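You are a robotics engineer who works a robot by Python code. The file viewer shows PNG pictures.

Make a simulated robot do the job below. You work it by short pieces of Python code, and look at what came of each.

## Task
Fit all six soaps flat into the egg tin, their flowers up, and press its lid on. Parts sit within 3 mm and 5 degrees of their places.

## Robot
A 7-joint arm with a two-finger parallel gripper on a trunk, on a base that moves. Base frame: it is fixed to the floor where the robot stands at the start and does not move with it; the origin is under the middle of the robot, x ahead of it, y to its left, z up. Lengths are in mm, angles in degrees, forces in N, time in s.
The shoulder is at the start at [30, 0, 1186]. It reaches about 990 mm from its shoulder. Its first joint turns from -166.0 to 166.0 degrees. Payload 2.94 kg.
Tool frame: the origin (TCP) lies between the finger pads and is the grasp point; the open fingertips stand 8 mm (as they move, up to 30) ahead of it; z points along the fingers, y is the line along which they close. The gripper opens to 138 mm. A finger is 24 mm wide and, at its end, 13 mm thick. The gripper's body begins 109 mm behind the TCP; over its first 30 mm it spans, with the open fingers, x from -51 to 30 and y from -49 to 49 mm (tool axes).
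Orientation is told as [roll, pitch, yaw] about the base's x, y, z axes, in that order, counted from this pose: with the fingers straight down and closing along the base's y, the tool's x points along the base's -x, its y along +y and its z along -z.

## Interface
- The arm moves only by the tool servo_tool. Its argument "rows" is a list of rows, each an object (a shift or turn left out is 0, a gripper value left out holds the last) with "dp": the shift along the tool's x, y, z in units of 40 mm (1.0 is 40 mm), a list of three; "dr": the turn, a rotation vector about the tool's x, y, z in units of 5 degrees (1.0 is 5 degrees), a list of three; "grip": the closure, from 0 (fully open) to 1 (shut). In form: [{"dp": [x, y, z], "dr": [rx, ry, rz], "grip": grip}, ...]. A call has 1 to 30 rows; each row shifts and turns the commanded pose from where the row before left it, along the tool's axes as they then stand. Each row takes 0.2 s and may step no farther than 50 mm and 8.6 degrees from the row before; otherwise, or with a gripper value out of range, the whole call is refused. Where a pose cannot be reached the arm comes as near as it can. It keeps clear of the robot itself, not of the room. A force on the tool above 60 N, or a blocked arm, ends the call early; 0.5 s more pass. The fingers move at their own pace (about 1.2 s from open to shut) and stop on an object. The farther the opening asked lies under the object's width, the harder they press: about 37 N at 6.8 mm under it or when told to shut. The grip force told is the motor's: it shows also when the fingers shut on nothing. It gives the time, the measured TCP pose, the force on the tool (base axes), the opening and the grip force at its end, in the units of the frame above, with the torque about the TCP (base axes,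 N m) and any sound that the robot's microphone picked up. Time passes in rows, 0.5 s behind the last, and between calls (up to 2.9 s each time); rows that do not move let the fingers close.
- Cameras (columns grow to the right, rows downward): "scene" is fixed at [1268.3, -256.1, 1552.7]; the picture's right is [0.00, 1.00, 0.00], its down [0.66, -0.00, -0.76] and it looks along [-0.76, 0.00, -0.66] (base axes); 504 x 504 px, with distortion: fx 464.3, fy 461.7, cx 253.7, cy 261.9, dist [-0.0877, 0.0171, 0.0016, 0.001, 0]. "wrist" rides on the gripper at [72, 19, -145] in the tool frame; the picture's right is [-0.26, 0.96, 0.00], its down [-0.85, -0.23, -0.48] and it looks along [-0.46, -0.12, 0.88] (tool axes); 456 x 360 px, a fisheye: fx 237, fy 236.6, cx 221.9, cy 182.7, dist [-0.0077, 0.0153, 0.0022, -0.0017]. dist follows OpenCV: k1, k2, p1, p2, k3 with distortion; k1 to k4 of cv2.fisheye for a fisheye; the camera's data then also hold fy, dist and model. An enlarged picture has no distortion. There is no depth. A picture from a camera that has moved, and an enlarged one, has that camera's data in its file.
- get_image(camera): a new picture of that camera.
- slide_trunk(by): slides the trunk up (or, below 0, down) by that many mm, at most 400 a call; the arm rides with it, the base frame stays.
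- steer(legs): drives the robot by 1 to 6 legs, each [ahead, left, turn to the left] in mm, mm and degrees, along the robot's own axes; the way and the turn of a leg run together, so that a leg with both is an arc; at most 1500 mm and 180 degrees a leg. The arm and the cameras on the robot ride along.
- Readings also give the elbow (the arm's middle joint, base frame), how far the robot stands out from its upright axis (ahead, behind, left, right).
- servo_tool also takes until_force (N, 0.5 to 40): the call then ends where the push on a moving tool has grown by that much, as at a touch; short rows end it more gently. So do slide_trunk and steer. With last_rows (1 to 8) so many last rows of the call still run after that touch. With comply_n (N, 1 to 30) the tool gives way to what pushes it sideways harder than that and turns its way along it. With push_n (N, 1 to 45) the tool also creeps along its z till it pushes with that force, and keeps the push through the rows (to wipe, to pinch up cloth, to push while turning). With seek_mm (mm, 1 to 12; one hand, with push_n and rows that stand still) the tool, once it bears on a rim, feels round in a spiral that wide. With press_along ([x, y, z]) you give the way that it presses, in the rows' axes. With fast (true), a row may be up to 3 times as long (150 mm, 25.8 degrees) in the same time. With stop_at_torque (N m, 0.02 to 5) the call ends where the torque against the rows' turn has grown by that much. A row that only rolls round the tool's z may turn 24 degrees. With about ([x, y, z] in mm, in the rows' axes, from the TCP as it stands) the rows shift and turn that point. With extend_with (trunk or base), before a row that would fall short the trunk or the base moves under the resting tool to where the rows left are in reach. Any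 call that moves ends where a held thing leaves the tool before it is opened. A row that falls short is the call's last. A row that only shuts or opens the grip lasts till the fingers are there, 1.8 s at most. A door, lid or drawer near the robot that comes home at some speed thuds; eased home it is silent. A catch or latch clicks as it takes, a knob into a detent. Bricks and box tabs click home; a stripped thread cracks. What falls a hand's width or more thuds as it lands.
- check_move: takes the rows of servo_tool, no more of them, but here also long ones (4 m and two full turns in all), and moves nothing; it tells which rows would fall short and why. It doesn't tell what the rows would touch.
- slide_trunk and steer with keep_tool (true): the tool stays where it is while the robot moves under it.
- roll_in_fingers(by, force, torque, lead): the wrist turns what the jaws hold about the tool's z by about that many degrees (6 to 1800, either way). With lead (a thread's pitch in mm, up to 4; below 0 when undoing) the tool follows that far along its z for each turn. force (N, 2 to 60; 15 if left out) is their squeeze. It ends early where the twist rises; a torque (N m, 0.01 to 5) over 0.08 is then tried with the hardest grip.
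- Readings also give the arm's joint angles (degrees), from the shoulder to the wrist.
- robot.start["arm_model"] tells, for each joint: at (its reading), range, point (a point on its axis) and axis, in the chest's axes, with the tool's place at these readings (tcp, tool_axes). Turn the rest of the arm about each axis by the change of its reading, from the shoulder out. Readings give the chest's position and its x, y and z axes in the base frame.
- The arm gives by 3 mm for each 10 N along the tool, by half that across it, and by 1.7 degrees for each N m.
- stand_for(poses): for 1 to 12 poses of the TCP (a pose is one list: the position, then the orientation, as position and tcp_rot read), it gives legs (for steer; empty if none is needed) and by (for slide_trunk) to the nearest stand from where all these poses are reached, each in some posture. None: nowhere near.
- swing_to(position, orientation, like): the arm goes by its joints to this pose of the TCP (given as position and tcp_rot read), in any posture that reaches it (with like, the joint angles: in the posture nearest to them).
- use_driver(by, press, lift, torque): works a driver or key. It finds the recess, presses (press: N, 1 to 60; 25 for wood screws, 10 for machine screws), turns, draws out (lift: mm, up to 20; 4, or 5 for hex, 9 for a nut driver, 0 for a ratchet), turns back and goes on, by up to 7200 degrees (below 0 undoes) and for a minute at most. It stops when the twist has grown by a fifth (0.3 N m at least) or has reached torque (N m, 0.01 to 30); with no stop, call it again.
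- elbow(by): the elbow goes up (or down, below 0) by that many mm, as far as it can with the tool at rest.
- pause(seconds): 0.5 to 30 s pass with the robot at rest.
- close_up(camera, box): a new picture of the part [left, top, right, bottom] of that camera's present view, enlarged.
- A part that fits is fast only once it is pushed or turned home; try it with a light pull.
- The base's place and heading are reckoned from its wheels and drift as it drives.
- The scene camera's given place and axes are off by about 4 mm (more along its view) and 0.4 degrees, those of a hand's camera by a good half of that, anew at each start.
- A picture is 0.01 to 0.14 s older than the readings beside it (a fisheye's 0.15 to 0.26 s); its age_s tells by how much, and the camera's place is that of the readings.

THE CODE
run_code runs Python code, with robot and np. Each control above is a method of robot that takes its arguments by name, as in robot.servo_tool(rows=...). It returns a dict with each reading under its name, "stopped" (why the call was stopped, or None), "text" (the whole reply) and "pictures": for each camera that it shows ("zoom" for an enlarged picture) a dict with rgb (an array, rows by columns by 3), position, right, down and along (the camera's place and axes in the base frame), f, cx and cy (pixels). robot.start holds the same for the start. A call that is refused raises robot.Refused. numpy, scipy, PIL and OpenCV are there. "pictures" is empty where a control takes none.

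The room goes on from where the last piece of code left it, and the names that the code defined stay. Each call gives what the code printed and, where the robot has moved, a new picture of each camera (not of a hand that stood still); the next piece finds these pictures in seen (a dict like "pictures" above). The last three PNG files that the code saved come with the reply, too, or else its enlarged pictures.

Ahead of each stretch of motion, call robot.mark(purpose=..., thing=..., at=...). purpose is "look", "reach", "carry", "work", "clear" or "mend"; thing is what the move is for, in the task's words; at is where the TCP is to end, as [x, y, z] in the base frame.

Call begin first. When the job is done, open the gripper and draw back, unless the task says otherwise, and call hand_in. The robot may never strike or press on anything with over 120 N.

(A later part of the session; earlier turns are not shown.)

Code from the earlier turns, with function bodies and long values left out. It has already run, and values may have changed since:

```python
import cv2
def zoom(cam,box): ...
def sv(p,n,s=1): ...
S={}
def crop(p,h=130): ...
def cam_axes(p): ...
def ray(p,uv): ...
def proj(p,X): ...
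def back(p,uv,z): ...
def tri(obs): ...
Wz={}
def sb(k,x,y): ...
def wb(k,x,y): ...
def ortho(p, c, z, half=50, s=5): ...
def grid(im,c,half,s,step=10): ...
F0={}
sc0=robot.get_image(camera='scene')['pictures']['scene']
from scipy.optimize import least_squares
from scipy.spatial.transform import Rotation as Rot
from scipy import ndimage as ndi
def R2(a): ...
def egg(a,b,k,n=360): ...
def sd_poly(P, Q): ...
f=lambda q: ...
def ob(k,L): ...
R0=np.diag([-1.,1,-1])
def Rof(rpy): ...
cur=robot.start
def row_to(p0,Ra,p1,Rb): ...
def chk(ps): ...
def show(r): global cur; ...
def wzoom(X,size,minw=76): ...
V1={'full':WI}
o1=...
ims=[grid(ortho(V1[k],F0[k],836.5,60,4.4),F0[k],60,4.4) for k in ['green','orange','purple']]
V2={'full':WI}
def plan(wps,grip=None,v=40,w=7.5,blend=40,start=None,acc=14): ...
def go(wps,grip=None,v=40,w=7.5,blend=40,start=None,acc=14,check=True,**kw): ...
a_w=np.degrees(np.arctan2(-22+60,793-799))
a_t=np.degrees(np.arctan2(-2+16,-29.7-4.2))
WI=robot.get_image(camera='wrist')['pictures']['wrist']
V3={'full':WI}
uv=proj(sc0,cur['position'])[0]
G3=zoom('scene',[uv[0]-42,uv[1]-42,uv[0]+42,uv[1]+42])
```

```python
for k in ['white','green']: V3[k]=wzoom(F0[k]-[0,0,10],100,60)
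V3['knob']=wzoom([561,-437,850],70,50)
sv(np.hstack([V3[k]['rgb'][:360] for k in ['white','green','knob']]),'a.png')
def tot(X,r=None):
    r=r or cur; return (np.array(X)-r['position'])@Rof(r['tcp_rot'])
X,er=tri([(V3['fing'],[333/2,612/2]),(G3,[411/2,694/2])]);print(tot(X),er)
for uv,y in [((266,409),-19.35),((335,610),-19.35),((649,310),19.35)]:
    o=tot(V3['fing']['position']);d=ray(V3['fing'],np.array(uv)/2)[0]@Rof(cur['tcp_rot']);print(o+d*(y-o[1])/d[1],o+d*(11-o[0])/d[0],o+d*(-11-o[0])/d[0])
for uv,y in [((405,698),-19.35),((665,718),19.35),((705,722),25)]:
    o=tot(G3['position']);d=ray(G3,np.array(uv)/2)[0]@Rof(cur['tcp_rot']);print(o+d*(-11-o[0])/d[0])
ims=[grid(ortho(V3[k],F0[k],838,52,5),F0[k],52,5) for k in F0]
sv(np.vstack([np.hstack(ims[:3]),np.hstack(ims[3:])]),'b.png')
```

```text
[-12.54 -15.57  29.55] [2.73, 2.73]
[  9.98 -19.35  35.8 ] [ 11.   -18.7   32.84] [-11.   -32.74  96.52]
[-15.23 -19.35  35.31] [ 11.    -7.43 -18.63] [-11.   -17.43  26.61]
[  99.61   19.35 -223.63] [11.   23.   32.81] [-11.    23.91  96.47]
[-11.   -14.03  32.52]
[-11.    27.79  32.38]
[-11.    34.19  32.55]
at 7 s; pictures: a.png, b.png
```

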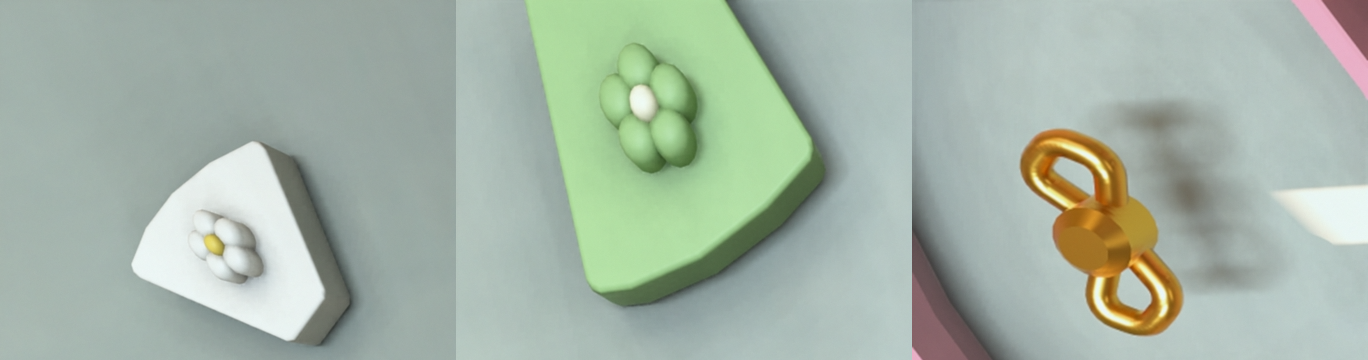

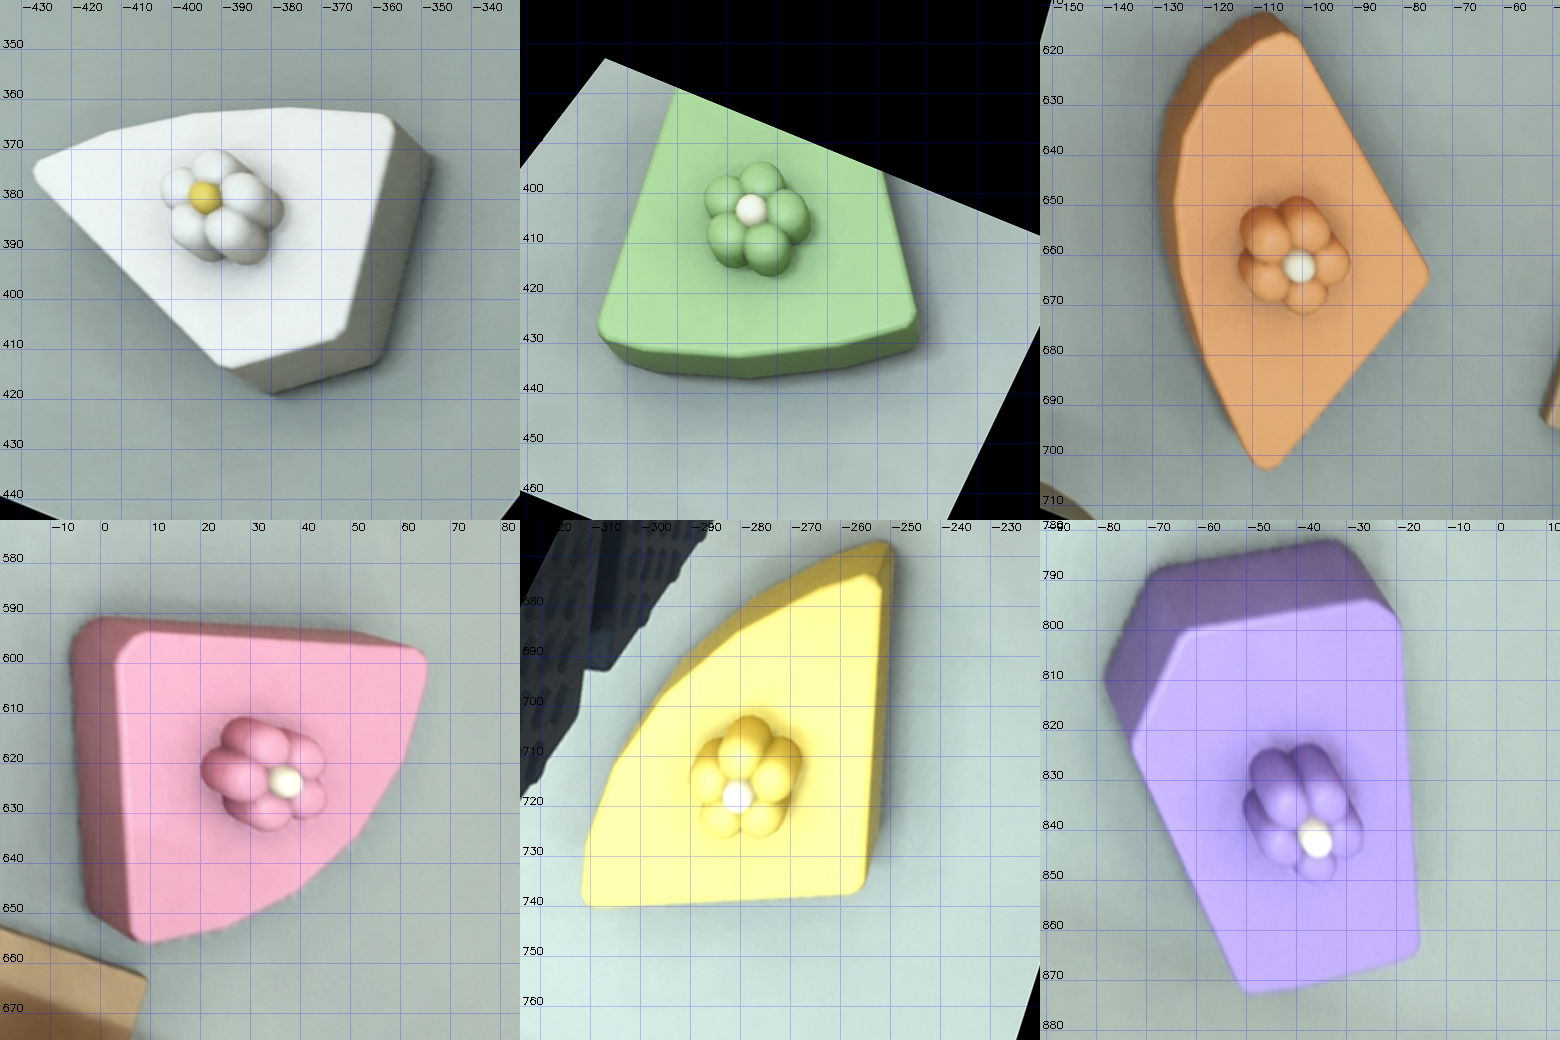

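```python
robot.mark(purpose='reach',thing='purple soap',at=[830,-43,915])
r=go([[810,-58,965,-15],[830,-43,915,-16]],grip=0.75)
WI=robot.get_image(camera='wrist')['pictures']['wrist']
V4={'full':WI}
V4['purple']=wzoom([830,-43,830],115)
sv(V4['purple'],'a.png',2);sv(grid(ortho(V4['purple'],[830,-43],838,52,8),[830,-43],52,8),'b.png')
```

```text
{'stopped': None, 'time': 9.4, 'position': [831.1, -42.5, 916.0], 'tcp_rot': [-0.3, 0.0, -15.9], 'force': [-0.2, -0.1, -0.1], 'wrist_torque': [-0.03, 0.01, 0.01], 'finger_gap': 34.0, 'finger_force': 0.1, 'joint angles': [-35.1, 65.7, -13.3, 50.2, 13.1, 65.4, 21.8], 'robot x, y, heading': [145.5, -166.3, -18.4], 'chest position': [144.3, -164.2, 1185.5]}
["joints allow a turn about the tool's z of: [160.0, -210.0]"]
at 9 s; pictures: scene, wrist, a.png, b.png
```

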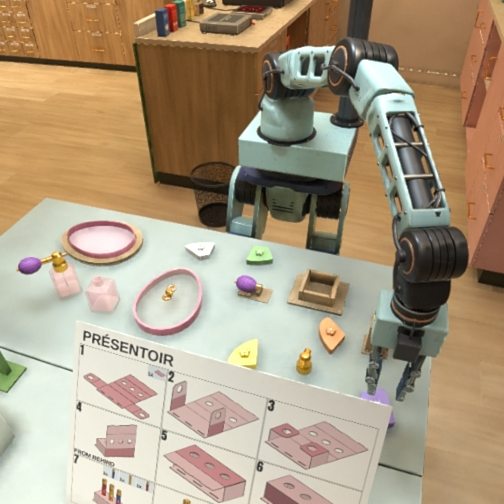

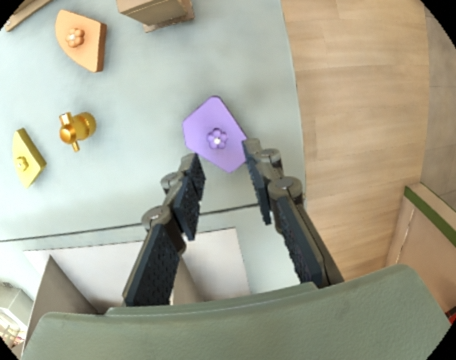

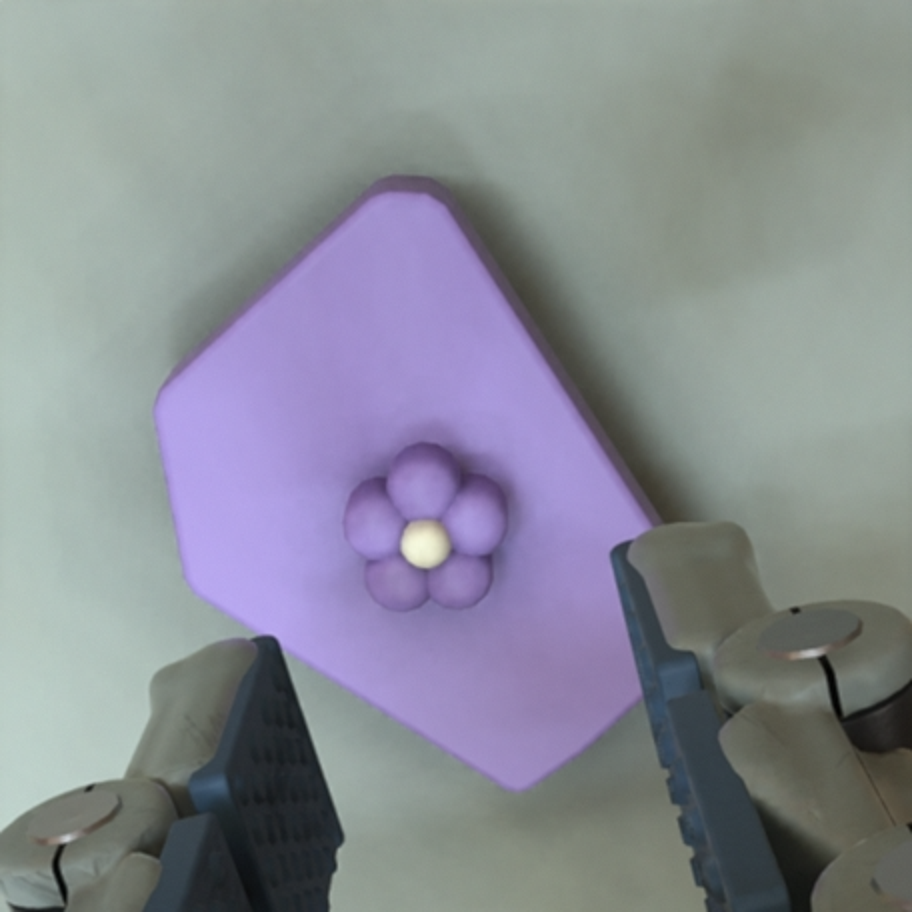

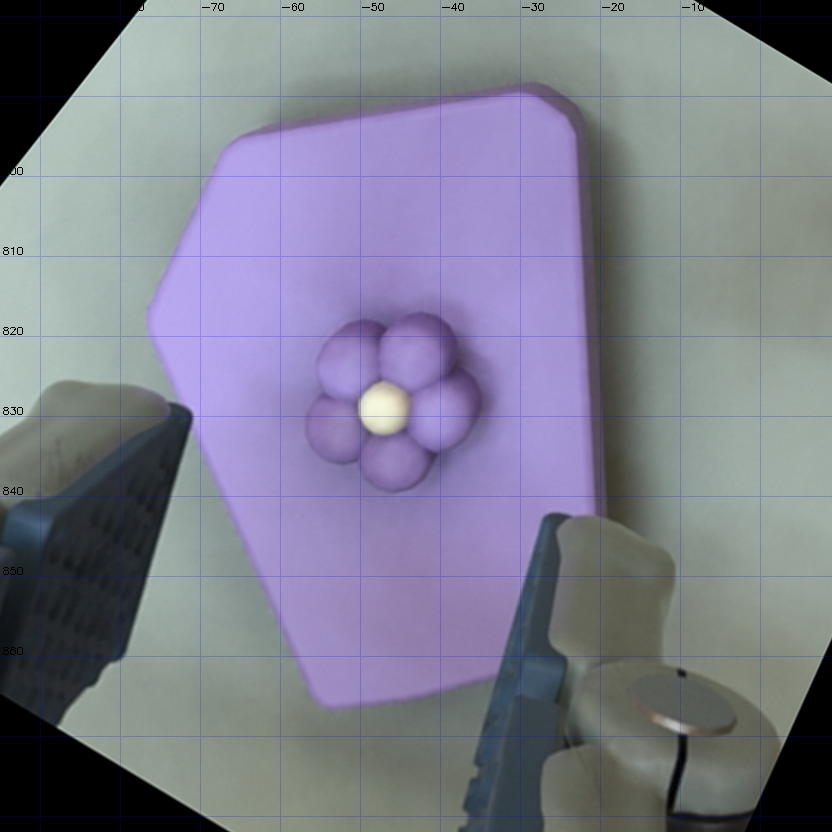

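```python
off=np.array([-2,-5,0])
for k in ['yellow','orange']: V4[k]=wzoom(F0[k]+off-[0,0,10],105)
def virt(p,X,half=8,n=120):
    d=np.array(X)-p['position'];L=np.linalg.norm(d);d=d/L;r=p['right']-d*(p['right']@d);r/=np.linalg.norm(r);dn=np.cross(d,r)
    q={'position':p['position'],'right':r,'down':dn,'along':d,'f':L*n/2/half,'cx':n/2,'cy':n/2}
    U,Vv=np.meshgrid(np.arange(n),np.arange(n));uv=proj(p,p['position']+100*ray(q,np.c_[U.ravel(),Vv.ravel()])).astype(np.float32)
    q['rgb']=cv2.remap(p['rgb'],uv[:,0].reshape(n,n),uv[:,1].reshape(n,n),cv2.INTER_CUBIC);return q
def ball(p,X,search=12):
    q=virt(p,X,search+4,int((search+4)*2*7));n=q['rgb'].shape[0]
    lab=cv2.cvtColor(q['rgb'].astype(np.float32)/255,cv2.COLOR_RGB2Lab)*np.array([.5,1,1],np.float32)
    lab=cv2.GaussianBlur(lab,(0,0),1)
    yy,xx=np.mgrid[-28:29,-28:29];rr=np.hypot(xx,yy);ki=(rr<17).astype(np.float32);ko=((rr>22)&(rr<27)).astype(np.float32)
    sc=np.linalg.norm(cv2.filter2D(lab,-1,ki/ki.sum()-ko/ko.sum()),axis=2);sc[:28]=0;sc[-28:]=0;sc[:,:28]=0;sc[:,-28:]=0
    cy,cx=np.unravel_index(sc.argmax(),sc.shape);c=np.array([cx,cy],float)
    for it in range(2):
        an=np.arange(48)*np.pi/24;rs=np.arange(13,27,.25);P=[]
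        for a in an:
            xs=c[0]+rs*np.cos(a);ys=c[1]+rs*np.sin(a)
            pr=np.array([ndi.map_coordinates(lab[...,j],[ys,xs],order=1) for j in range(3)]).T
            dv=pr[-8:].mean(0)-pr[:8].mean(0);g=ndi.gaussian_filter1d(pr@dv,3,order=1);i=g.argmax();P.append([xs[i],ys[i]])
        P=np.array(P);s=least_squares(lambda v:np.linalg.norm(P-v[:2],axis=1)-v[2],[*c,20],loss='soft_l1',f_scale=.5);c=s.x[:2]
    im=q['rgb'].copy();cv2.circle(im,tuple(np.round(c*16).astype(int)),int(s.x[2]*16),(255,0,0),1,cv2.LINE_AA,4)
    return ray(q,c)[0],s.x[2]/7,cv2.resize(im,(200,200))
views={'S':S,'V0':Wz,'V1':V1,'V2':V2,'V3':V3,'V4':V4}
BO=[];ims=[]
for vn,V in views.items():
    for k in F0:
        if k in V and (vn,k) not in [('S','purple'),('V0','yellow')]:
            d,rad,im=ball(V[k],F0[k]+(off if vn in('V2','V3','V4') else 0));BO.append((vn,k,d,V[k]));cv2.putText(im,f'{vn} {rad:.2f}',(3,14),0,.5,(0,0,0));ims.append(im)
while len(ims)%8: ims.append(ims[0]*0)
sv(np.vstack([np.hstack(ims[i:i+8]) for i in range(0,len(ims),8)]),'a.png')
print(tot(V4['purple']['position']),cam_axes(V4['purple'])@Rof(cur['tcp_rot']))
```

```text
[  70.82   18.99 -145.2 ] [[-0.26  0.96 -0.  ]
 [-0.85 -0.23 -0.48]
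 [-0.46 -0.12  0.88]]
at 9 s; pictures: a.png
```

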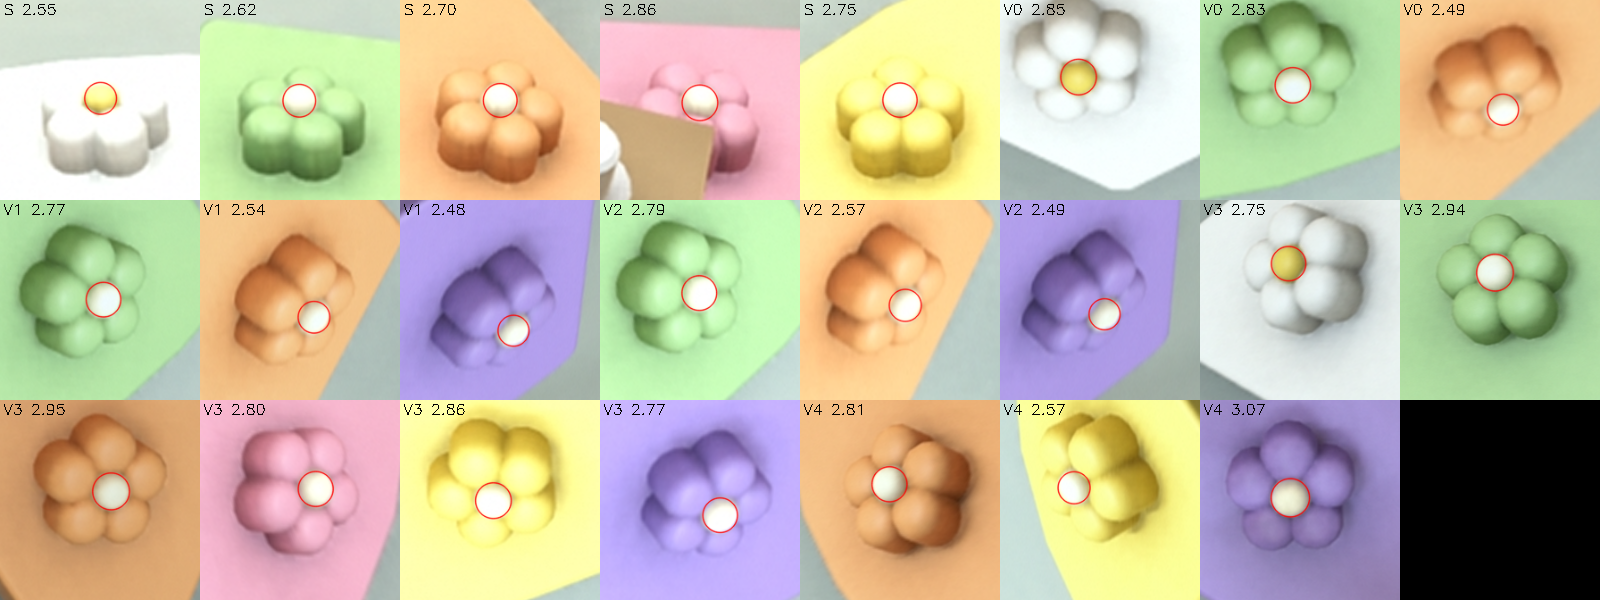

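```python
Wz['white']['tcp']=np.array(robot.start['position']);Wz['white']['rot']=np.array(robot.start['tcp_rot'])
Ms=[];Os=[]
for p in [Wz['white'],V1['tin'],V2['tin'],V3['purple'],V4['purple']]:
    Rt=Rof(p['rot']);Ms.append(cam_axes(p)@Rt);Os.append((p['position']-p['tcp'])@Rt)
Mc=Rot.from_matrix(Ms).mean().as_matrix()
for p,M,o in zip([Wz['white'],V1['tin'],V2['tin'],V3['purple'],V4['purple']],Ms,Os):
    Rt=cam_axes(p).T@Mc
    print(o,Rot.from_matrix(Mc.T@M).as_rotvec(degrees=True),'| from cam',p['position']-Rt@[72,19,-145],Rot.from_matrix(Rt@R0).as_euler('xyz',degrees=True),'| read',p['tcp'],p['rot'])
ks=list(F0);vns=list(views)
def corr(p,vn,x):
    # returns corrected position and a world rotation for the rays
    A=cam_axes(p);i=vns.index(vn)
    m=x[6:12] if vn=='S' else x[0:6]
    pos=p['position']+A.T@m[:3];Rw=Rot.from_rotvec(A.T@m[3:],degrees=True).as_matrix()
    n=x[18+6*i:24+6*i];pos=pos+n[:3];Rw=Rot.from_rotvec(n[3:],degrees=True).as_matrix()@Rw
    if vn in('S','V0','V1'):
        o=x[12:15] if vn!='V1' else x[15:18];Rz=Rot.from_euler('z',o[2],degrees=True).as_matrix();c=np.array([145,-166,0.])
        pos=Rz@(pos-c)+c+[o[0],o[1],0];Rw=Rz@Rw
    return pos,Rw
def res(x):
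    n0=18+6*len(vns);out=[]
    for vn,k,d,p in BO:
        pos,Rw=corr(p,vn,x);i=ks.index(k);X=np.r_[x[n0+2*i:n0+2*i+2],x[-1]];dd=Rw@d
        out+=list(np.cross(dd,X-pos)/.2)
    sg=np.r_[[1.5]*3,[.2]*3,[4]*3,[.4]*3,6,6,.6,5,5,.5,np.tile([.3,.3,.3,.05,.05,.05],len(vns))]
    return np.r_[out,x[:n0]/sg]
x0=np.r_[np.zeros(18+6*len(vns)),np.ravel([F0[k][:2] for k in ks]),846.5]
s=least_squares(res,x0);xb=s.x;sd=np.sqrt(np.diag(np.linalg.inv(s.jac.T@s.jac)))
print('rms',s.fun[:3*len(BO)].std()*.2);print('wrist',xb[:6],sd[:6]);print('scene',xb[6:12]);print('odo',xb[12:18]);print(xb[18:54].reshape(-1,6));print(dict(zip(ks,xb[54:-1].reshape(-1,2))),xb[-1],sd[54:])
print('wrist offset in tool axes',Mc.T@xb[:3],Mc.T@xb[3:6])
```

```text
[  71.5   20.9 -144.3] [ 0.   -0.02 -0.06] | from cam [ 178.74 -304.46 1120.18] [ 0.    0.02 -0.06] | read [ 178.3 -306.3 1120.9] [0. 0. 0.]
[  69.55   21.1  -145.49] [-0.01 -0.05 -0.01] | from cam [ 182.04 -517.76 1121.43] [  0.09  -0.05 -18.21] | read [ 179.2 -519.  1121. ] [  0.1  -0.1 -18.2]
[  70.89   18.76 -143.89] [-0.2  -0.1   0.05] | from cam [ 219.21 -511.62 1119.63] [ -0.1    0.   -18.15] | read [ 218.6 -510.7 1120.8] [  0.1  -0.1 -18.2]
[  72.39   20.47 -144.85] [0.11 0.06 0.06] | from cam [ 589.61 -223.57 1003.79] [ 0.11  0.14 -7.04] | read [ 589.6 -225.4 1003.9] [ 0.   0.2 -7.1]
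[  70.82   18.99 -145.2 ] [ 0.09  0.11 -0.03] | from cam [832.55 -42.73 916.31] [ -0.21  -0.11 -15.93] | read [831.1 -42.5 916. ] [ -0.3   0.  -15.9]
rms 0.09423758000811912
wrist [-1.18  0.35  0.4   0.33 -0.03 -0.08] [1.29 1.34 1.39 0.07 0.04 0.06]
scene [-2.12 -5.64  3.86  0.11  0.01  0.18]
odo [ 1.16 -3.65  0.02 -1.61 -3.46 -0.02]
[[-0.04 -0.01  0.01 -0.    0.   -0.  ]
 [ 0.04  0.    0.09  0.   -0.02  0.01]
 [-0.01 -0.01 -0.08 -0.02  0.03  0.  ]
 [-0.15  0.08  0.26  0.09 -0.1   0.  ]
 [ 0.29 -0.25 -0.71 -0.06  0.05 -0.03]
 [-0.13  0.19  0.43 -0.01  0.04  0.02]]
{'white': array([ 383.17, -387.66]), 'green': array([ 406.12, -244.97]), 'orange': array([ 654.67, -106.1 ]), 'pink': array([617.72,  26.06]), 'yellow': array([ 707.55, -277.95]), 'purple': array([824.49, -45.19])} 849.1786325885382 [1.34 1.4  1.31 1.36 1.31 1.33 1.33 1.37 1.33 1.34 1.32 1.35 1.47]
wrist offset in tool axes [-0.17 -1.27  0.19] [-0.02  0.34 -0.06]
at 9 s; pictures: none, as the robot has not moved
```

```python
def recam(p,pos,Rw):
    q=dict(p);A=cam_axes(p)@Rw.T;q['position']=np.array(pos,float);q['right'],q['down'],q['along']=A;return q
BALL={k:np.r_[xb[54+2*i:56+2*i],xb[-1]] for i,k in enumerate(ks)}
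CV={k:[] for k in ks}
for vn,k,d,p in BO:
    pos,Rw=corr(p,vn,xb);dd=Rw@d;v=BALL[k]-pos;pos=pos+(v-dd*(v@dd));q=recam(p,pos,Rw);q['name']=vn;CV[k].append(q)
init={'white':[(30,166),(107,131),(195,114),(288,107),(396,114),(346,336),(226,370)],
'orange':[(1267,478),(1212,360),(1183,275),(1175,200),(1185,133),(1212,80),(1255,42),(1290,24),(1432,275)],
'pink':[(430,650),(404,757),(360,835),(300,890),(228,926),(133,946),(114,652),(133,631)],
'yellow':[(582,909),(584,860),(610,770),(663,692),(735,633),(820,590),(884,564),(866,894)],
'purple':[(1420,953),(1335,980),(1243,996),(1131,745),(1185,630),(1375,598),(1400,620)],
'green':[(938,350),(850,375),(755,386),(670,380),(618,364),(706,92),(886,129)]}
NARC={'white':4,'orange':7,'pink':5,'yellow':6,'purple':2,'green':4}
POLY={}
for k in ks:
    vn,z=('S',836.5) if k=='green' else ('V3',838)
    P=ob(k,init[k]);uv=proj(views[vn][k],np.c_[P,np.full(len(P),z)]);q=[c for c in CV[k] if c['name']==vn][0]
    P=back(q,uv,BALL[k][2]-11)[:,:2]-BALL[k][:2]
    P=np.roll(P[::-1],NARC[k]+1,0)   # CCW, arc edges first
    POLY[k]=P;print(k,cv2.contourArea(P.astype(np.float32),True))
def labof(p,wl=.4):
    key='lab%g'%wl
    if key not in p: p[key]=cv2.GaussianBlur(cv2.cvtColor(p['rgb'].astype(np.float32)/255,cv2.COLOR_RGB2Lab)*np.array([wl,1,1],np.float32),(0,0),.6)
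    return p[key]
def profile(p,X,T,N,rng,wl=.4,step=.05):
    """colour profile across a 3D edge point X with tangent T; N: unit direction across the ray"""
    ss=np.arange(-rng,rng+1e-6,step);lab=labof(p,wl);pr=0
    for t in(-.8,-.4,0,.4,.8):
        uv=proj(p,X+t*T+ss[:,None]*N)
        if uv.min()<1 or uv[:,0].max()>lab.shape[1]-2 or uv[:,1].max()>lab.shape[0]-2: return None,None
        pr=pr+np.array([ndi.map_coordinates(lab[...,j],[uv[:,1],uv[:,0]],order=1) for j in range(3)]).T/5
    return ss,pr
RB=1.0
def soap_edges(p,P,Rm,o,zt,zb,rng=2.,wl=.4,col=None,sp=2.):
    """P: polygon about the ball, Rm,o: pose; zt,zb: top and bottom under the ball. gives (edge, top?, pixel)"""
    out=[]
    for i in range(len(P)):
        a,b=P[i],P[(i+1)%len(P)];L=np.linalg.norm(b-a);t=(b-a)/L;n=np.array([t[1],-t[0]])
        def marg(u,v):
            an=np.arccos(np.clip(u@v/np.linalg.norm(u)/np.linalg.norm(v),-1,1));return 1.2+2.*np.tan(an/2)
        m0=marg(a-P[i-1],t);m1=marg(P[(i+2)%len(P)]-b,t)
        for s_ in (np.linspace(m0,L-m1,max(2,int((L-m0-m1)/sp)+1)) if L>m0+m1 else [L*m0/(m0+m1)]):
            T=Rm@np.r_[t,0];Nn=Rm@np.r_[n,0];Xm=o+Rm@np.r_[a+s_*t,zt]
            top=(p['position']-Xm)@Nn<0
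            A=o+Rm@np.r_[a+s_*t-RB*n,zt-RB if top else zb+RB]
            N=np.cross(A-p['position'],T);N/=np.linalg.norm(N);N*=np.sign(N@Nn);X=A+RB*N
            ss,pr=profile(p,X,T,N,rng+.8,wl)
            if ss is None: continue
            g=np.linalg.norm(ndi.gaussian_filter1d(pr,3,axis=0,order=1),axis=1);g[:16]=0;g[-16:]=0;j=g.argmax()
            if j<=16 or j>=len(g)-17 or g[j]<.12: continue
            ci=pr[j-16:j-10].mean(0);co=pr[j+10:j+16].mean(0)
            if col is not None and not col(ci,co): continue
            out.append((i,top,proj(p,X+ss[j]*N)[0]))
    return out
def soap_res(p,E,P,Rm,o,zt,zb,D=None):
    I=np.array([e[0] for e in E]);top=np.array([e[1] for e in E])
    if D is None: D=ray(p,[e[2] for e in E])
    t=np.roll(P,-1,0)-P;t/=np.linalg.norm(t,axis=1)[:,None];n=np.c_[t[:,1],-t[:,0]]
    A=o+np.c_[P[I]-RB*n[I],np.where(top,zt-RB,zb+RB)]@Rm.T;T=np.c_[t[I],0*I]@Rm.T;Nn=np.c_[n[I],0*I]@Rm.T
    N=np.cross(D,T);N/=np.linalg.norm(N,axis=1)[:,None];N*=np.sign((N*Nn).sum(1))[:,None]
    return ((p['position']-A)*N).sum(1)-RB
HUE={}
for k in ks:
    q=[c for c in CV[k] if c['name']=='V3'][0];uv=proj(q,BALL[k]+np.r_[POLY[k][0]*.6,-11])[0].astype(int);c=labof(q)[uv[1],uv[0]];HUE[k]=c[1:];print(k,c)
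def colf(k):
    if k=='white': return None
    h=HUE[k]/np.linalg.norm(HUE[k])
    return lambda ci,co: ci[1:]@h>.8*np.linalg.norm(ci[1:]) and (ci-co)[1:]@h>10
zt,zb=-11.,-26.5
SH={(k,q['name']):np.zeros(3) for k in ks for q in CV[k]}
for it,rng in enumerate([2.5,1.2]):
    ED={(k,q['name']):soap_edges(q,POLY[k],np.eye(3),BALL[k]+SH[k,q['name']],zt,zb,rng,1. if k=='white' else .4,colf(k)) for k in ks for q in CV[k]}
    DD={(k,q['name']):ray(q,[e[2] for e in ED[k,q['name']]]) for k in ks for q in CV[k]}
    keys=list(ED);P0=np.concatenate([POLY[k].ravel() for k in ks])
    def unp(x):
        i=2;Pd={}
        for k in ks: n=POLY[k].size;Pd[k]=x[i:i+n].reshape(-1,2);i+=n
        return Pd,dict(zip(keys,x[i:].reshape(-1,3)))
    def f(x):
        Pd,sh=unp(x)
        return np.concatenate([soap_res(q,ED[k,q['name']],Pd[k],np.eye(3),BALL[k]+sh[k,q['name']],x[0],x[1],DD[k,q['name']]) for k in ks for q in CV[k]]+[x[2+len(P0):]*.6,(x[2:2+len(P0)]-P0)*.08])
    s=least_squares(f,np.r_[zt,zb,P0,np.ravel([SH[kk] for kk in keys])],loss='cauchy',f_scale=.2)
    POLY,SH=unp(s.x);zt,zb=s.x[:2];print(zt,zb,np.median(abs(s.fun)))
ims=[]
for k in ks:
    for q in CV[k]:
        E=ED[k,q['name']];r_=soap_res(q,E,POLY[k],np.eye(3),BALL[k]+SH[k,q['name']],zt,zb);print(k,q['name'],len(E),round(np.median(r_),2),round(np.median(abs(r_)),2),SH[k,q['name']])
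        im=q['rgb'].copy()
        for e_,rr in zip(E,r_): cv2.circle(im,tuple(np.round(e_[2]).astype(int)),2,(0,0,255) if abs(rr)<.35 else (255,0,0),-1)
        im2=np.zeros((504,504,3),np.uint8);im2[:im.shape[0],:im.shape[1]]=im[:504,:504];ims.append(cv2.resize(im2,(330,330),interpolation=cv2.INTER_AREA))
while len(ims)%6: ims.append(ims[0]*0)
sv(np.vstack([np.hstack(ims[i:i+6]) for i in range(0,len(ims),6)]),'a.png')
```

```text
white 2472.6154178263937
green 2719.691380723507
orange 2628.515251105703
pink 2847.6187130872786
yellow 2778.6183216897334
purple 3334.078853369129
white [37.41 -3.1   0.6 ]
green [ 33.68 -25.75  24.36]
orange [28.6  13.68 34.25]
pink [31.69 26.87 -2.26]
yellow [ 39.24 -12.65  42.12]
purple [ 30.69  22.54 -35.22]
-8.60330989113182 -24.106954497561798 0.03167987330681754
-8.511661754725775 -24.013324128465122 0.02684125365971113
white S 73 0.01 0.07 [-0.04  0.06  0.11]
white V0 89 0.02 0.04 [0.11 0.05 0.14]
white V3 83 0.0 0.05 [-0.05 -0.08 -0.15]
green S 91 0.02 0.03 [0.08 0.03 0.04]
green V0 89 0.02 0.03 [-0.07 -0.04  0.11]
green V1 89 -0.02 0.02 [ 0.07 -0.01 -0.16]
green V2 90 -0.01 0.01 [ 1.39  1.21 -2.29]
green V3 65 -0.0 0.01 [-0.18 -0.05 -0.01]
orange S 94 0.01 0.02 [0.18 0.18 0.05]
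orange V0 94 -0.01 0.02 [ 0.06  0.08 -0.07]
orange V1 94 0.01 0.04 [-0.14 -0.1   0.06]
orange V2 94 -0.03 0.04 [ 0.16  0.13 -0.12]
orange V3 94 0.01 0.03 [-0.09 -0.09  0.89]
orange V4 94 -0.0 0.03 [-0.16 -0.3  -0.9 ]
pink S 60 0.02 0.03 [-0.14  0.05  0.29]
pink V3 94 -0.0 0.02 [ 0.13 -0.07 -0.11]
yellow S 69 -0.01 0.04 [-0.1  -0.16  0.01]
yellow V3 94 0.01 0.02 [-0.99  0.32  2.09]
yellow V4 94 0.01 0.03 [0.27 0.   0.  ]
purple V1 101 0.0 0.01 [-0.11  0.07 -0.11]
purple V2 101 -0.0 0.01 [ 0.01  0.11 -0.1 ]
purple V3 101 0.0 0.04 [-0.84 -0.33  0.88]
purple V4 89 -0.0 0.04 [ 0.88 -1.4  -4.41]
at 9 s; pictures: a.png
```

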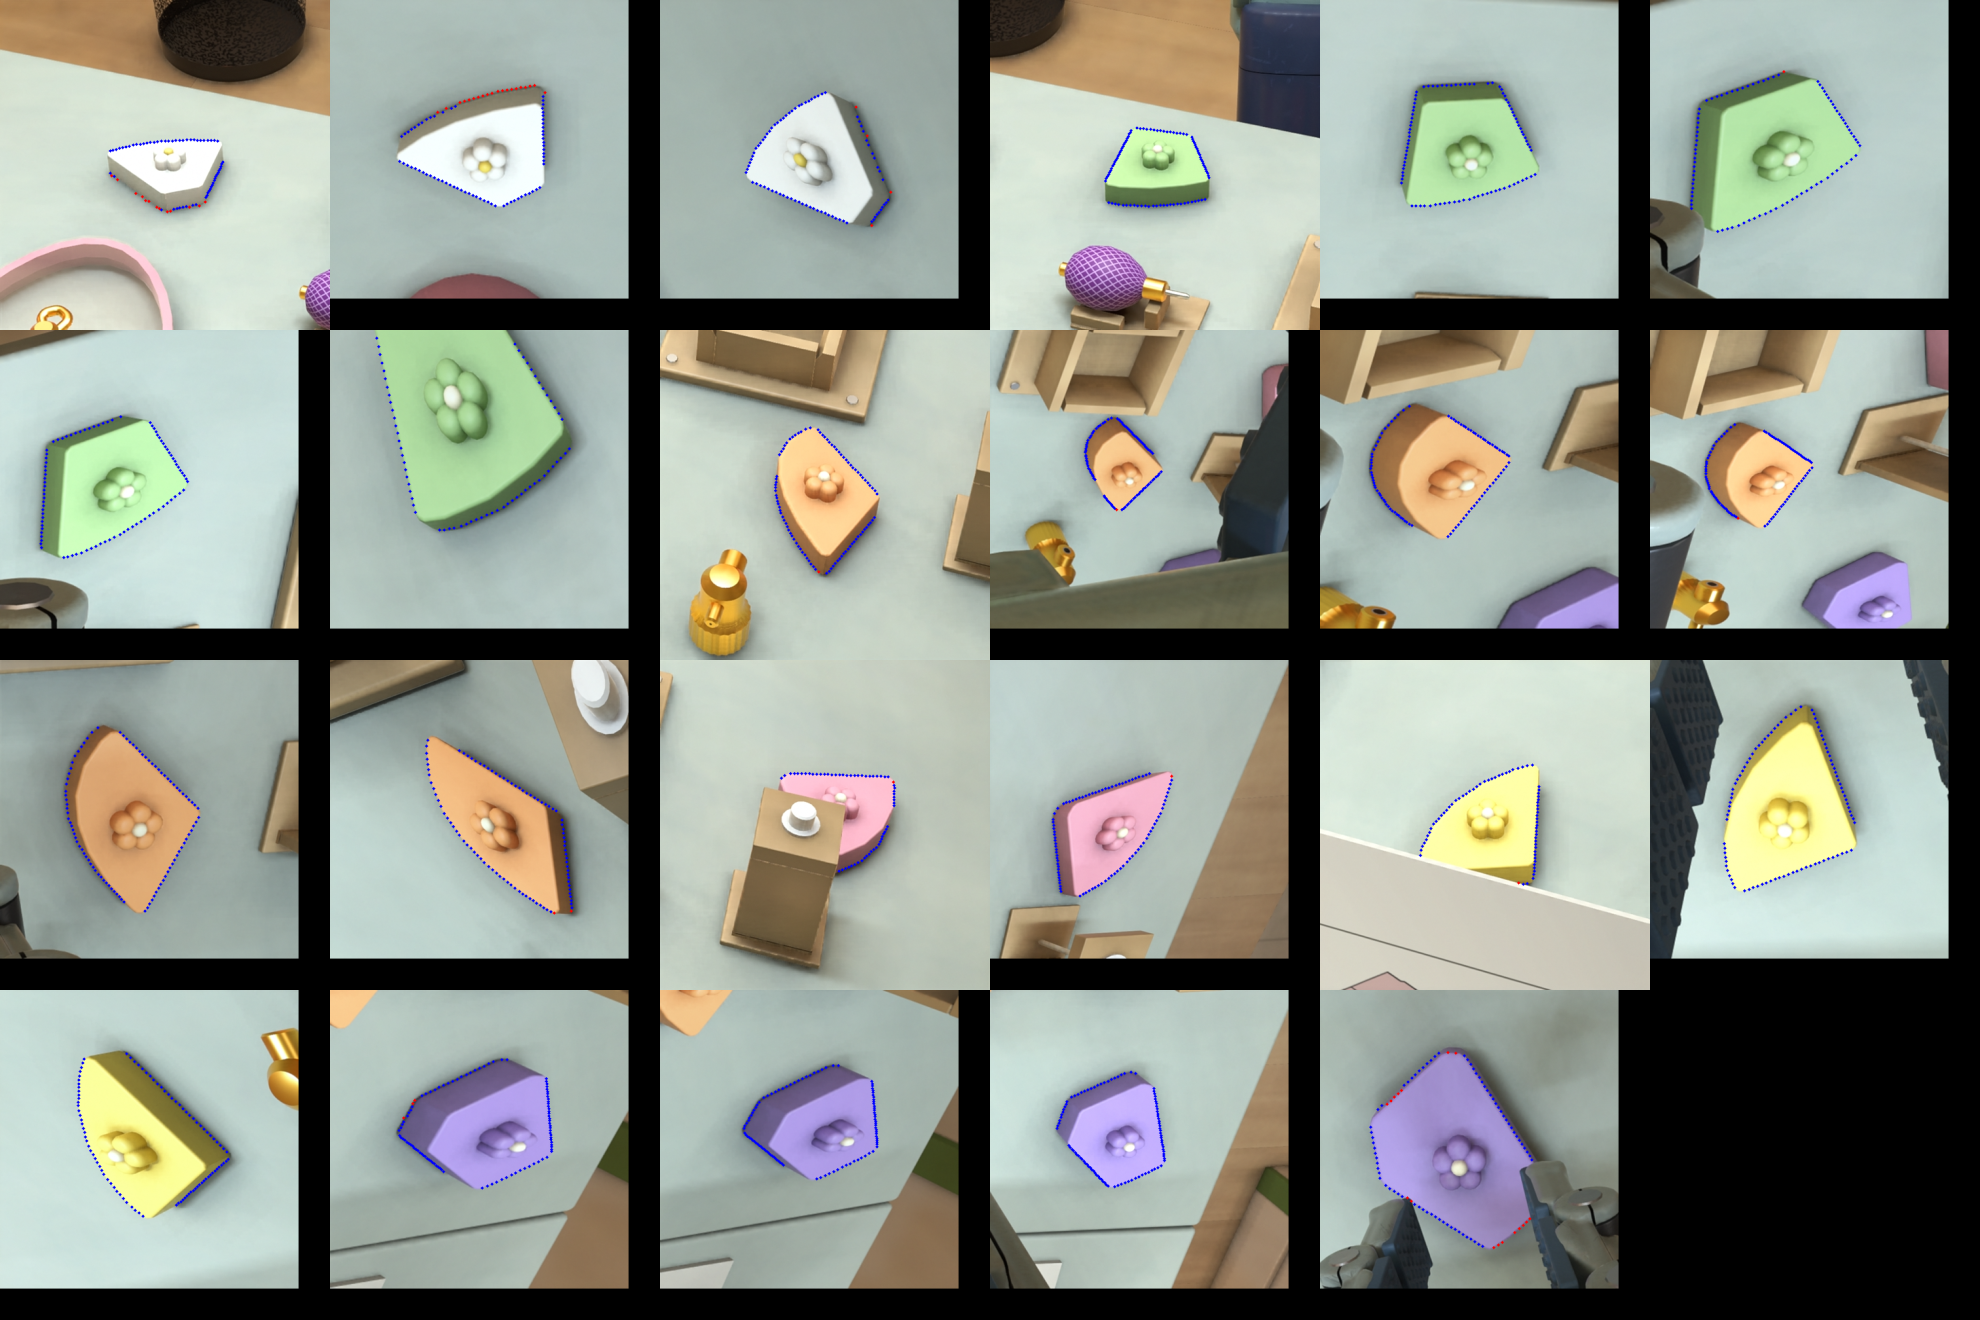

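```python
def rob(r,c=.15): return np.sign(r)*c*np.sqrt(np.log1p((r/c)**2))
for it,rng in enumerate([1.2,1.0]):
    ED={(k,q['name']):soap_edges(q,POLY[k],np.eye(3),BALL[k]+SH[k,q['name']],zt,zb,rng,1. if k=='white' else .3,colf(k)) for k in ks for q in CV[k]}
    ED={kk:([e for e in E if e[1]] if kk[0]=='white' else E) for kk,E in ED.items()}
    DD={(k,q['name']):ray(q,[e[2] for e in ED[k,q['name']]]) for k in ks for q in CV[k]}
    P0=np.concatenate([POLY[k].ravel() for k in ks])
    def f(x):
        global RB
        RB=x[-1];x=x[:-1];Pd,sh=unp(x)
        return np.concatenate([rob(soap_res(q,ED[k,q['name']],Pd[k],np.eye(3),BALL[k]+sh[k,q['name']],x[0],x[1],DD[k,q['name']])) for k in ks for q in CV[k]]+[x[2+len(P0):]*.6,(x[2:2+len(P0)]-P0)*.05])
    s=least_squares(f,np.r_[zt,zb,P0,0*np.ravel([SH[kk] for kk in keys]),RB])
    POLY,SH=unp(s.x[:-1]);zt,zb=s.x[:2];RB=s.x[-1];print(zt,zb,RB,np.median(abs(s.fun)))
for k in ks:
    for q in CV[k]:
        E=ED[k,q['name']];r_=soap_res(q,E,POLY[k],np.eye(3),BALL[k]+SH[k,q['name']],zt,zb);print(k,q['name'],len(E),round(np.median(r_),2),round(np.median(abs(r_)),2),SH[k,q['name']])
    M=cv2.moments(POLY[k].astype(np.float32));print(' centroid',M['m10']/M['m00'],M['m01']/M['m00'],np.linalg.norm(np.roll(POLY[k],-1,0)-POLY[k],axis=1))
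TV=[]
for vn in ['S','V1','V2']:
    q=recam(views[vn]['tin'],*corr(views[vn]['tin'],vn,xb));q['name']=vn;TV.append(q)
c=[347,-645]
sv(np.hstack([grid(ortho(q,c,849,105,4),c,105,4) for q in [TV[0],TV[2]]]),'a.png')
```

```text
-8.434708042640915 -24.058711946328064 1.2414016011500124 0.02875478351666893
-8.378463107604828 -24.070520313460445 1.326671646703414 0.03939185413959688
white S 33 -0.01 0.05 [-0.14  0.24  0.13]
white V0 36 0.0 0.0 [ 0.13 -0.13  0.13]
white V3 59 -0.0 0.01 [ 0.   -0.11  0.05]
 centroid -0.028381021031838923 -0.026142220864134647 [21.93 18.91 17.32 18.66 57.17 24.52 45.71]
green S 90 0.05 0.05 [0.13 0.02 0.1 ]
green V0 90 0.04 0.04 [-0.17 -0.07  0.2 ]
green V1 88 0.01 0.01 [-0.11 -0.13  0.02]
green V2 90 -0.06 0.06 [ 0.33  0.25 -0.53]
green V3 65 -0.0 0.0 [-0.18 -0.07  0.02]
 centroid 0.10635392395700631 0.039800695837912174 [10.62 19.18 19.84 16.83 45.6  37.32 57.21]
orange S 92 0.01 0.01 [0.13 0.17 0.05]
orange V0 92 -0.0 0.01 [ 0.03  0.07 -0.12]
orange V1 92 0.05 0.05 [-0.18 -0.11  0.01]
orange V2 92 -0.01 0.01 [ 0.07  0.08 -0.13]
orange V3 92 0.04 0.04 [0.01 0.01 0.5 ]
orange V4 92 -0.05 0.05 [-0.07 -0.22 -0.67]
 centroid 0.0188203227894836 -0.10302699276321944 [ 7.18 11.67 12.77 12.99 14.48 18.44 26.42 53.35 56.45]
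pink S 60 0.0 0.05 [-0.16  0.07  0.23]
pink V3 94 -0.0 0.01 [ 0.16 -0.07 -0.11]
 centroid -0.03501036533541061 0.15382758050525308 [19.55 15.33 16.69 17.66 22.99 58.98  7.25 57.29]
yellow S 69 -0.05 0.05 [-0.03 -0.06 -0.14]
yellow V3 94 0.04 0.04 [-0.09  0.14  0.58]
yellow V4 94 -0.01 0.05 [ 0.12 -0.08 -0.29]
 centroid -0.11162360193103883 -0.007676790518828133 [12.92 18.82 18.72 17.7  15.75 13.04 56.28 63.84]
purple V1 101 -0.01 0.01 [-0.01  0.03 -0.15]
purple V2 101 -0.01 0.01 [ 0.1   0.08 -0.14]
purple V3 101 0.04 0.04 [-0.37 -0.16  0.4 ]
purple V4 65 -0.01 0.03 [ 0.28  0.05 -0.12]
 centroid -0.051698491438087094 -0.1255134406567668 [11.96 24.3  65.3   7.05 38.04 25.08 53.12]
at 9 s; pictures: a.png
```

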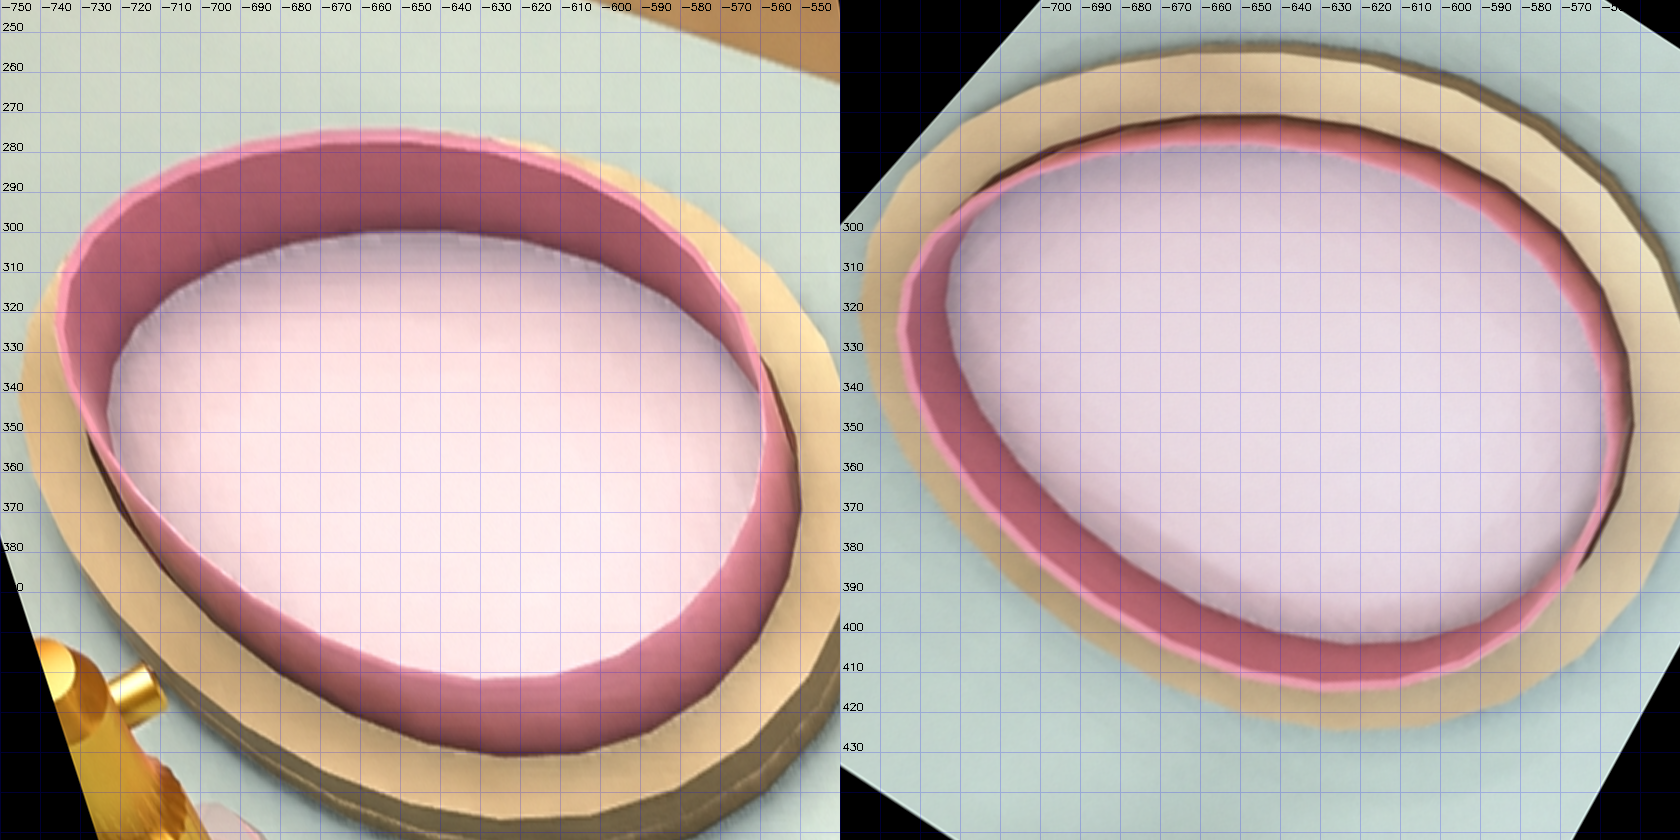

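```python
def eggN(a,b,k,n=28,ph=0):
    t=(np.arange(n)+ph)*2*np.pi/n
    return np.c_[a*np.cos(t),b*np.sin(t)*(1-k*np.cos(t))]
def Rz(a): return Rot.from_euler('z',a,degrees=True).as_matrix()
def offs(P,d):
    t=np.roll(P,-1,0)-P;t/=np.linalg.norm(t,axis=1)[:,None];n=np.c_[t[:,1],-t[:,0]];n0=np.roll(n,1,0)
    return P+d*(n+n0)/(1+(n*n0).sum(1))[:,None]
def line_edges(p,P,Rm,o,z,rng=1.5,wl=.7,sel=None,col=None,fr=(.15,.38,.62,.85),gmin=.1):
    out=[]
    for i in range(len(P)):
        a,b=P[i],P[(i+1)%len(P)];t=(b-a)/np.linalg.norm(b-a);T=Rm@np.r_[t,0];Nn=Rm@np.array([t[1],-t[0],0])
        for s_ in fr:
            X=o+Rm@np.r_[a+s_*(b-a),z];d=X-p['position'];d/=np.linalg.norm(d)
            if sel is not None and not sel(d@Nn): continue
            N=np.cross(d,T);N/=np.linalg.norm(N);N*=np.sign(N@Nn)
            ss,pr=profile(p,X,T,N,rng+.8,wl)
            if ss is None: continue
            g=np.linalg.norm(ndi.gaussian_filter1d(pr,3,axis=0,order=1),axis=1)
            c=[j for j in range(17,len(g)-17) if g[j]>=g[j-1] and g[j]>g[j+1] and g[j]>gmin and (col is None or col(pr[j-16:j-10].mean(0),pr[j+10:j+16].mean(0),d@Nn))]
            if not c: continue
            j=max(c,key=lambda j:g[j]);out.append((i,True,proj(p,X+ss[j]*N)[0]))
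    return out
def line_res(p,E,P,Rm,o,z):
    D=ray(p,[e[2] for e in E])@Rm;c=(p['position']-o)@Rm;Q=c+D*((z-c[2])/D[:,2])[:,None]
    return sd_poly(P,Q[:,:2])
rim_in=lambda ci,co,f: co[1]>18 and ((f>0 and co[0]>ci[0]+3) or (ci[1]<co[1]-10))
rim_out=lambda ci,co,f: ci[1]>18 and ((f<0 and co[0]<ci[0]-3) or (co[1]<ci[1]-10))
tp=np.array([341,-647,849,-108.4,89.8,64.2,.16]);shv=np.zeros((3,3))
for rng,n in [(3,112),(1.5,112)]:
    TE=[line_edges(q,eggN(*tp[4:],n),Rz(tp[3]),tp[:3]+shv[i],0,rng,col=rim_in,fr=(.25,.75)) for i,q in enumerate(TV)]
    def f(x,n=112,ph=0): return np.concatenate([rob(line_res(q,TE[i],eggN(*x[4:7],n,ph),Rz(x[3]),x[:3]+x[7+3*i:10+3*i],0),.3) for i,q in enumerate(TV)]+[x[7:]*.5])
    s=least_squares(f,np.r_[tp,shv.ravel()]);tp=s.x[:7];shv=s.x[7:].reshape(3,3)
for n in [24,26,28,30,32]:
    for ph in [0,.5]:
        s=least_squares(f,np.r_[tp,shv.ravel()],args=(n,ph));print(n,ph,round(s.cost,2),s.x[:6],round(s.x[6],4),s.x[7:])
```

```text
24 0 16.21 [ 340.57 -647.2   849.66 -108.4    89.91   64.23] 0.1701 [ 0.26 -0.26 -0.67 -0.84 -0.37  1.02  0.58  0.63 -0.35]
24 0.5 15.34 [ 340.41 -647.08  849.99 -108.4    89.79   64.18] 0.17 [ 0.38 -0.47 -0.96 -0.93 -0.3   1.17  0.55  0.78 -0.21]
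26 0 14.12 [ 340.47 -647.12  849.84 -108.4    89.79   64.12] 0.1694 [ 0.31 -0.32 -0.83 -0.87 -0.35  1.09  0.56  0.68 -0.26]
26 0.5 14.84 [ 340.5  -647.19  849.79 -108.4    89.73   64.16] 0.1699 [ 0.31 -0.39 -0.78 -0.89 -0.34  1.07  0.57  0.73 -0.29]
28 0 6.59 [ 340.37 -647.08  849.98 -108.45   89.68   64.06] 0.1695 [ 0.35 -0.45 -1.02 -0.93 -0.29  1.22  0.58  0.73 -0.21]
28 0.5 18.5 [ 340.55 -647.19  849.72 -108.39   89.7    64.12] 0.1688 [ 0.29 -0.32 -0.7  -0.83 -0.4   0.96  0.54  0.71 -0.26]
30 0 12.21 [ 340.43 -647.12  849.89 -108.42   89.64   64.04] 0.1694 [ 0.33 -0.38 -0.9  -0.9  -0.32  1.14  0.57  0.7  -0.24]
30 0.5 13.42 [ 340.51 -647.15  849.79 -108.41   89.65   64.06] 0.1683 [ 0.31 -0.37 -0.79 -0.87 -0.35  1.06  0.56  0.72 -0.27]
32 0 12.24 [ 340.47 -647.16  849.81 -108.42   89.61   64.03] 0.1687 [ 0.31 -0.35 -0.84 -0.88 -0.34  1.11  0.57  0.69 -0.28]
32 0.5 12.6 [ 340.44 -647.11  849.9  -108.42   89.59   64.01] 0.1686 [ 0.34 -0.42 -0.89 -0.9  -0.31  1.12  0.56  0.73 -0.23]
at 9 s; pictures: none, as the robot has not moved
```

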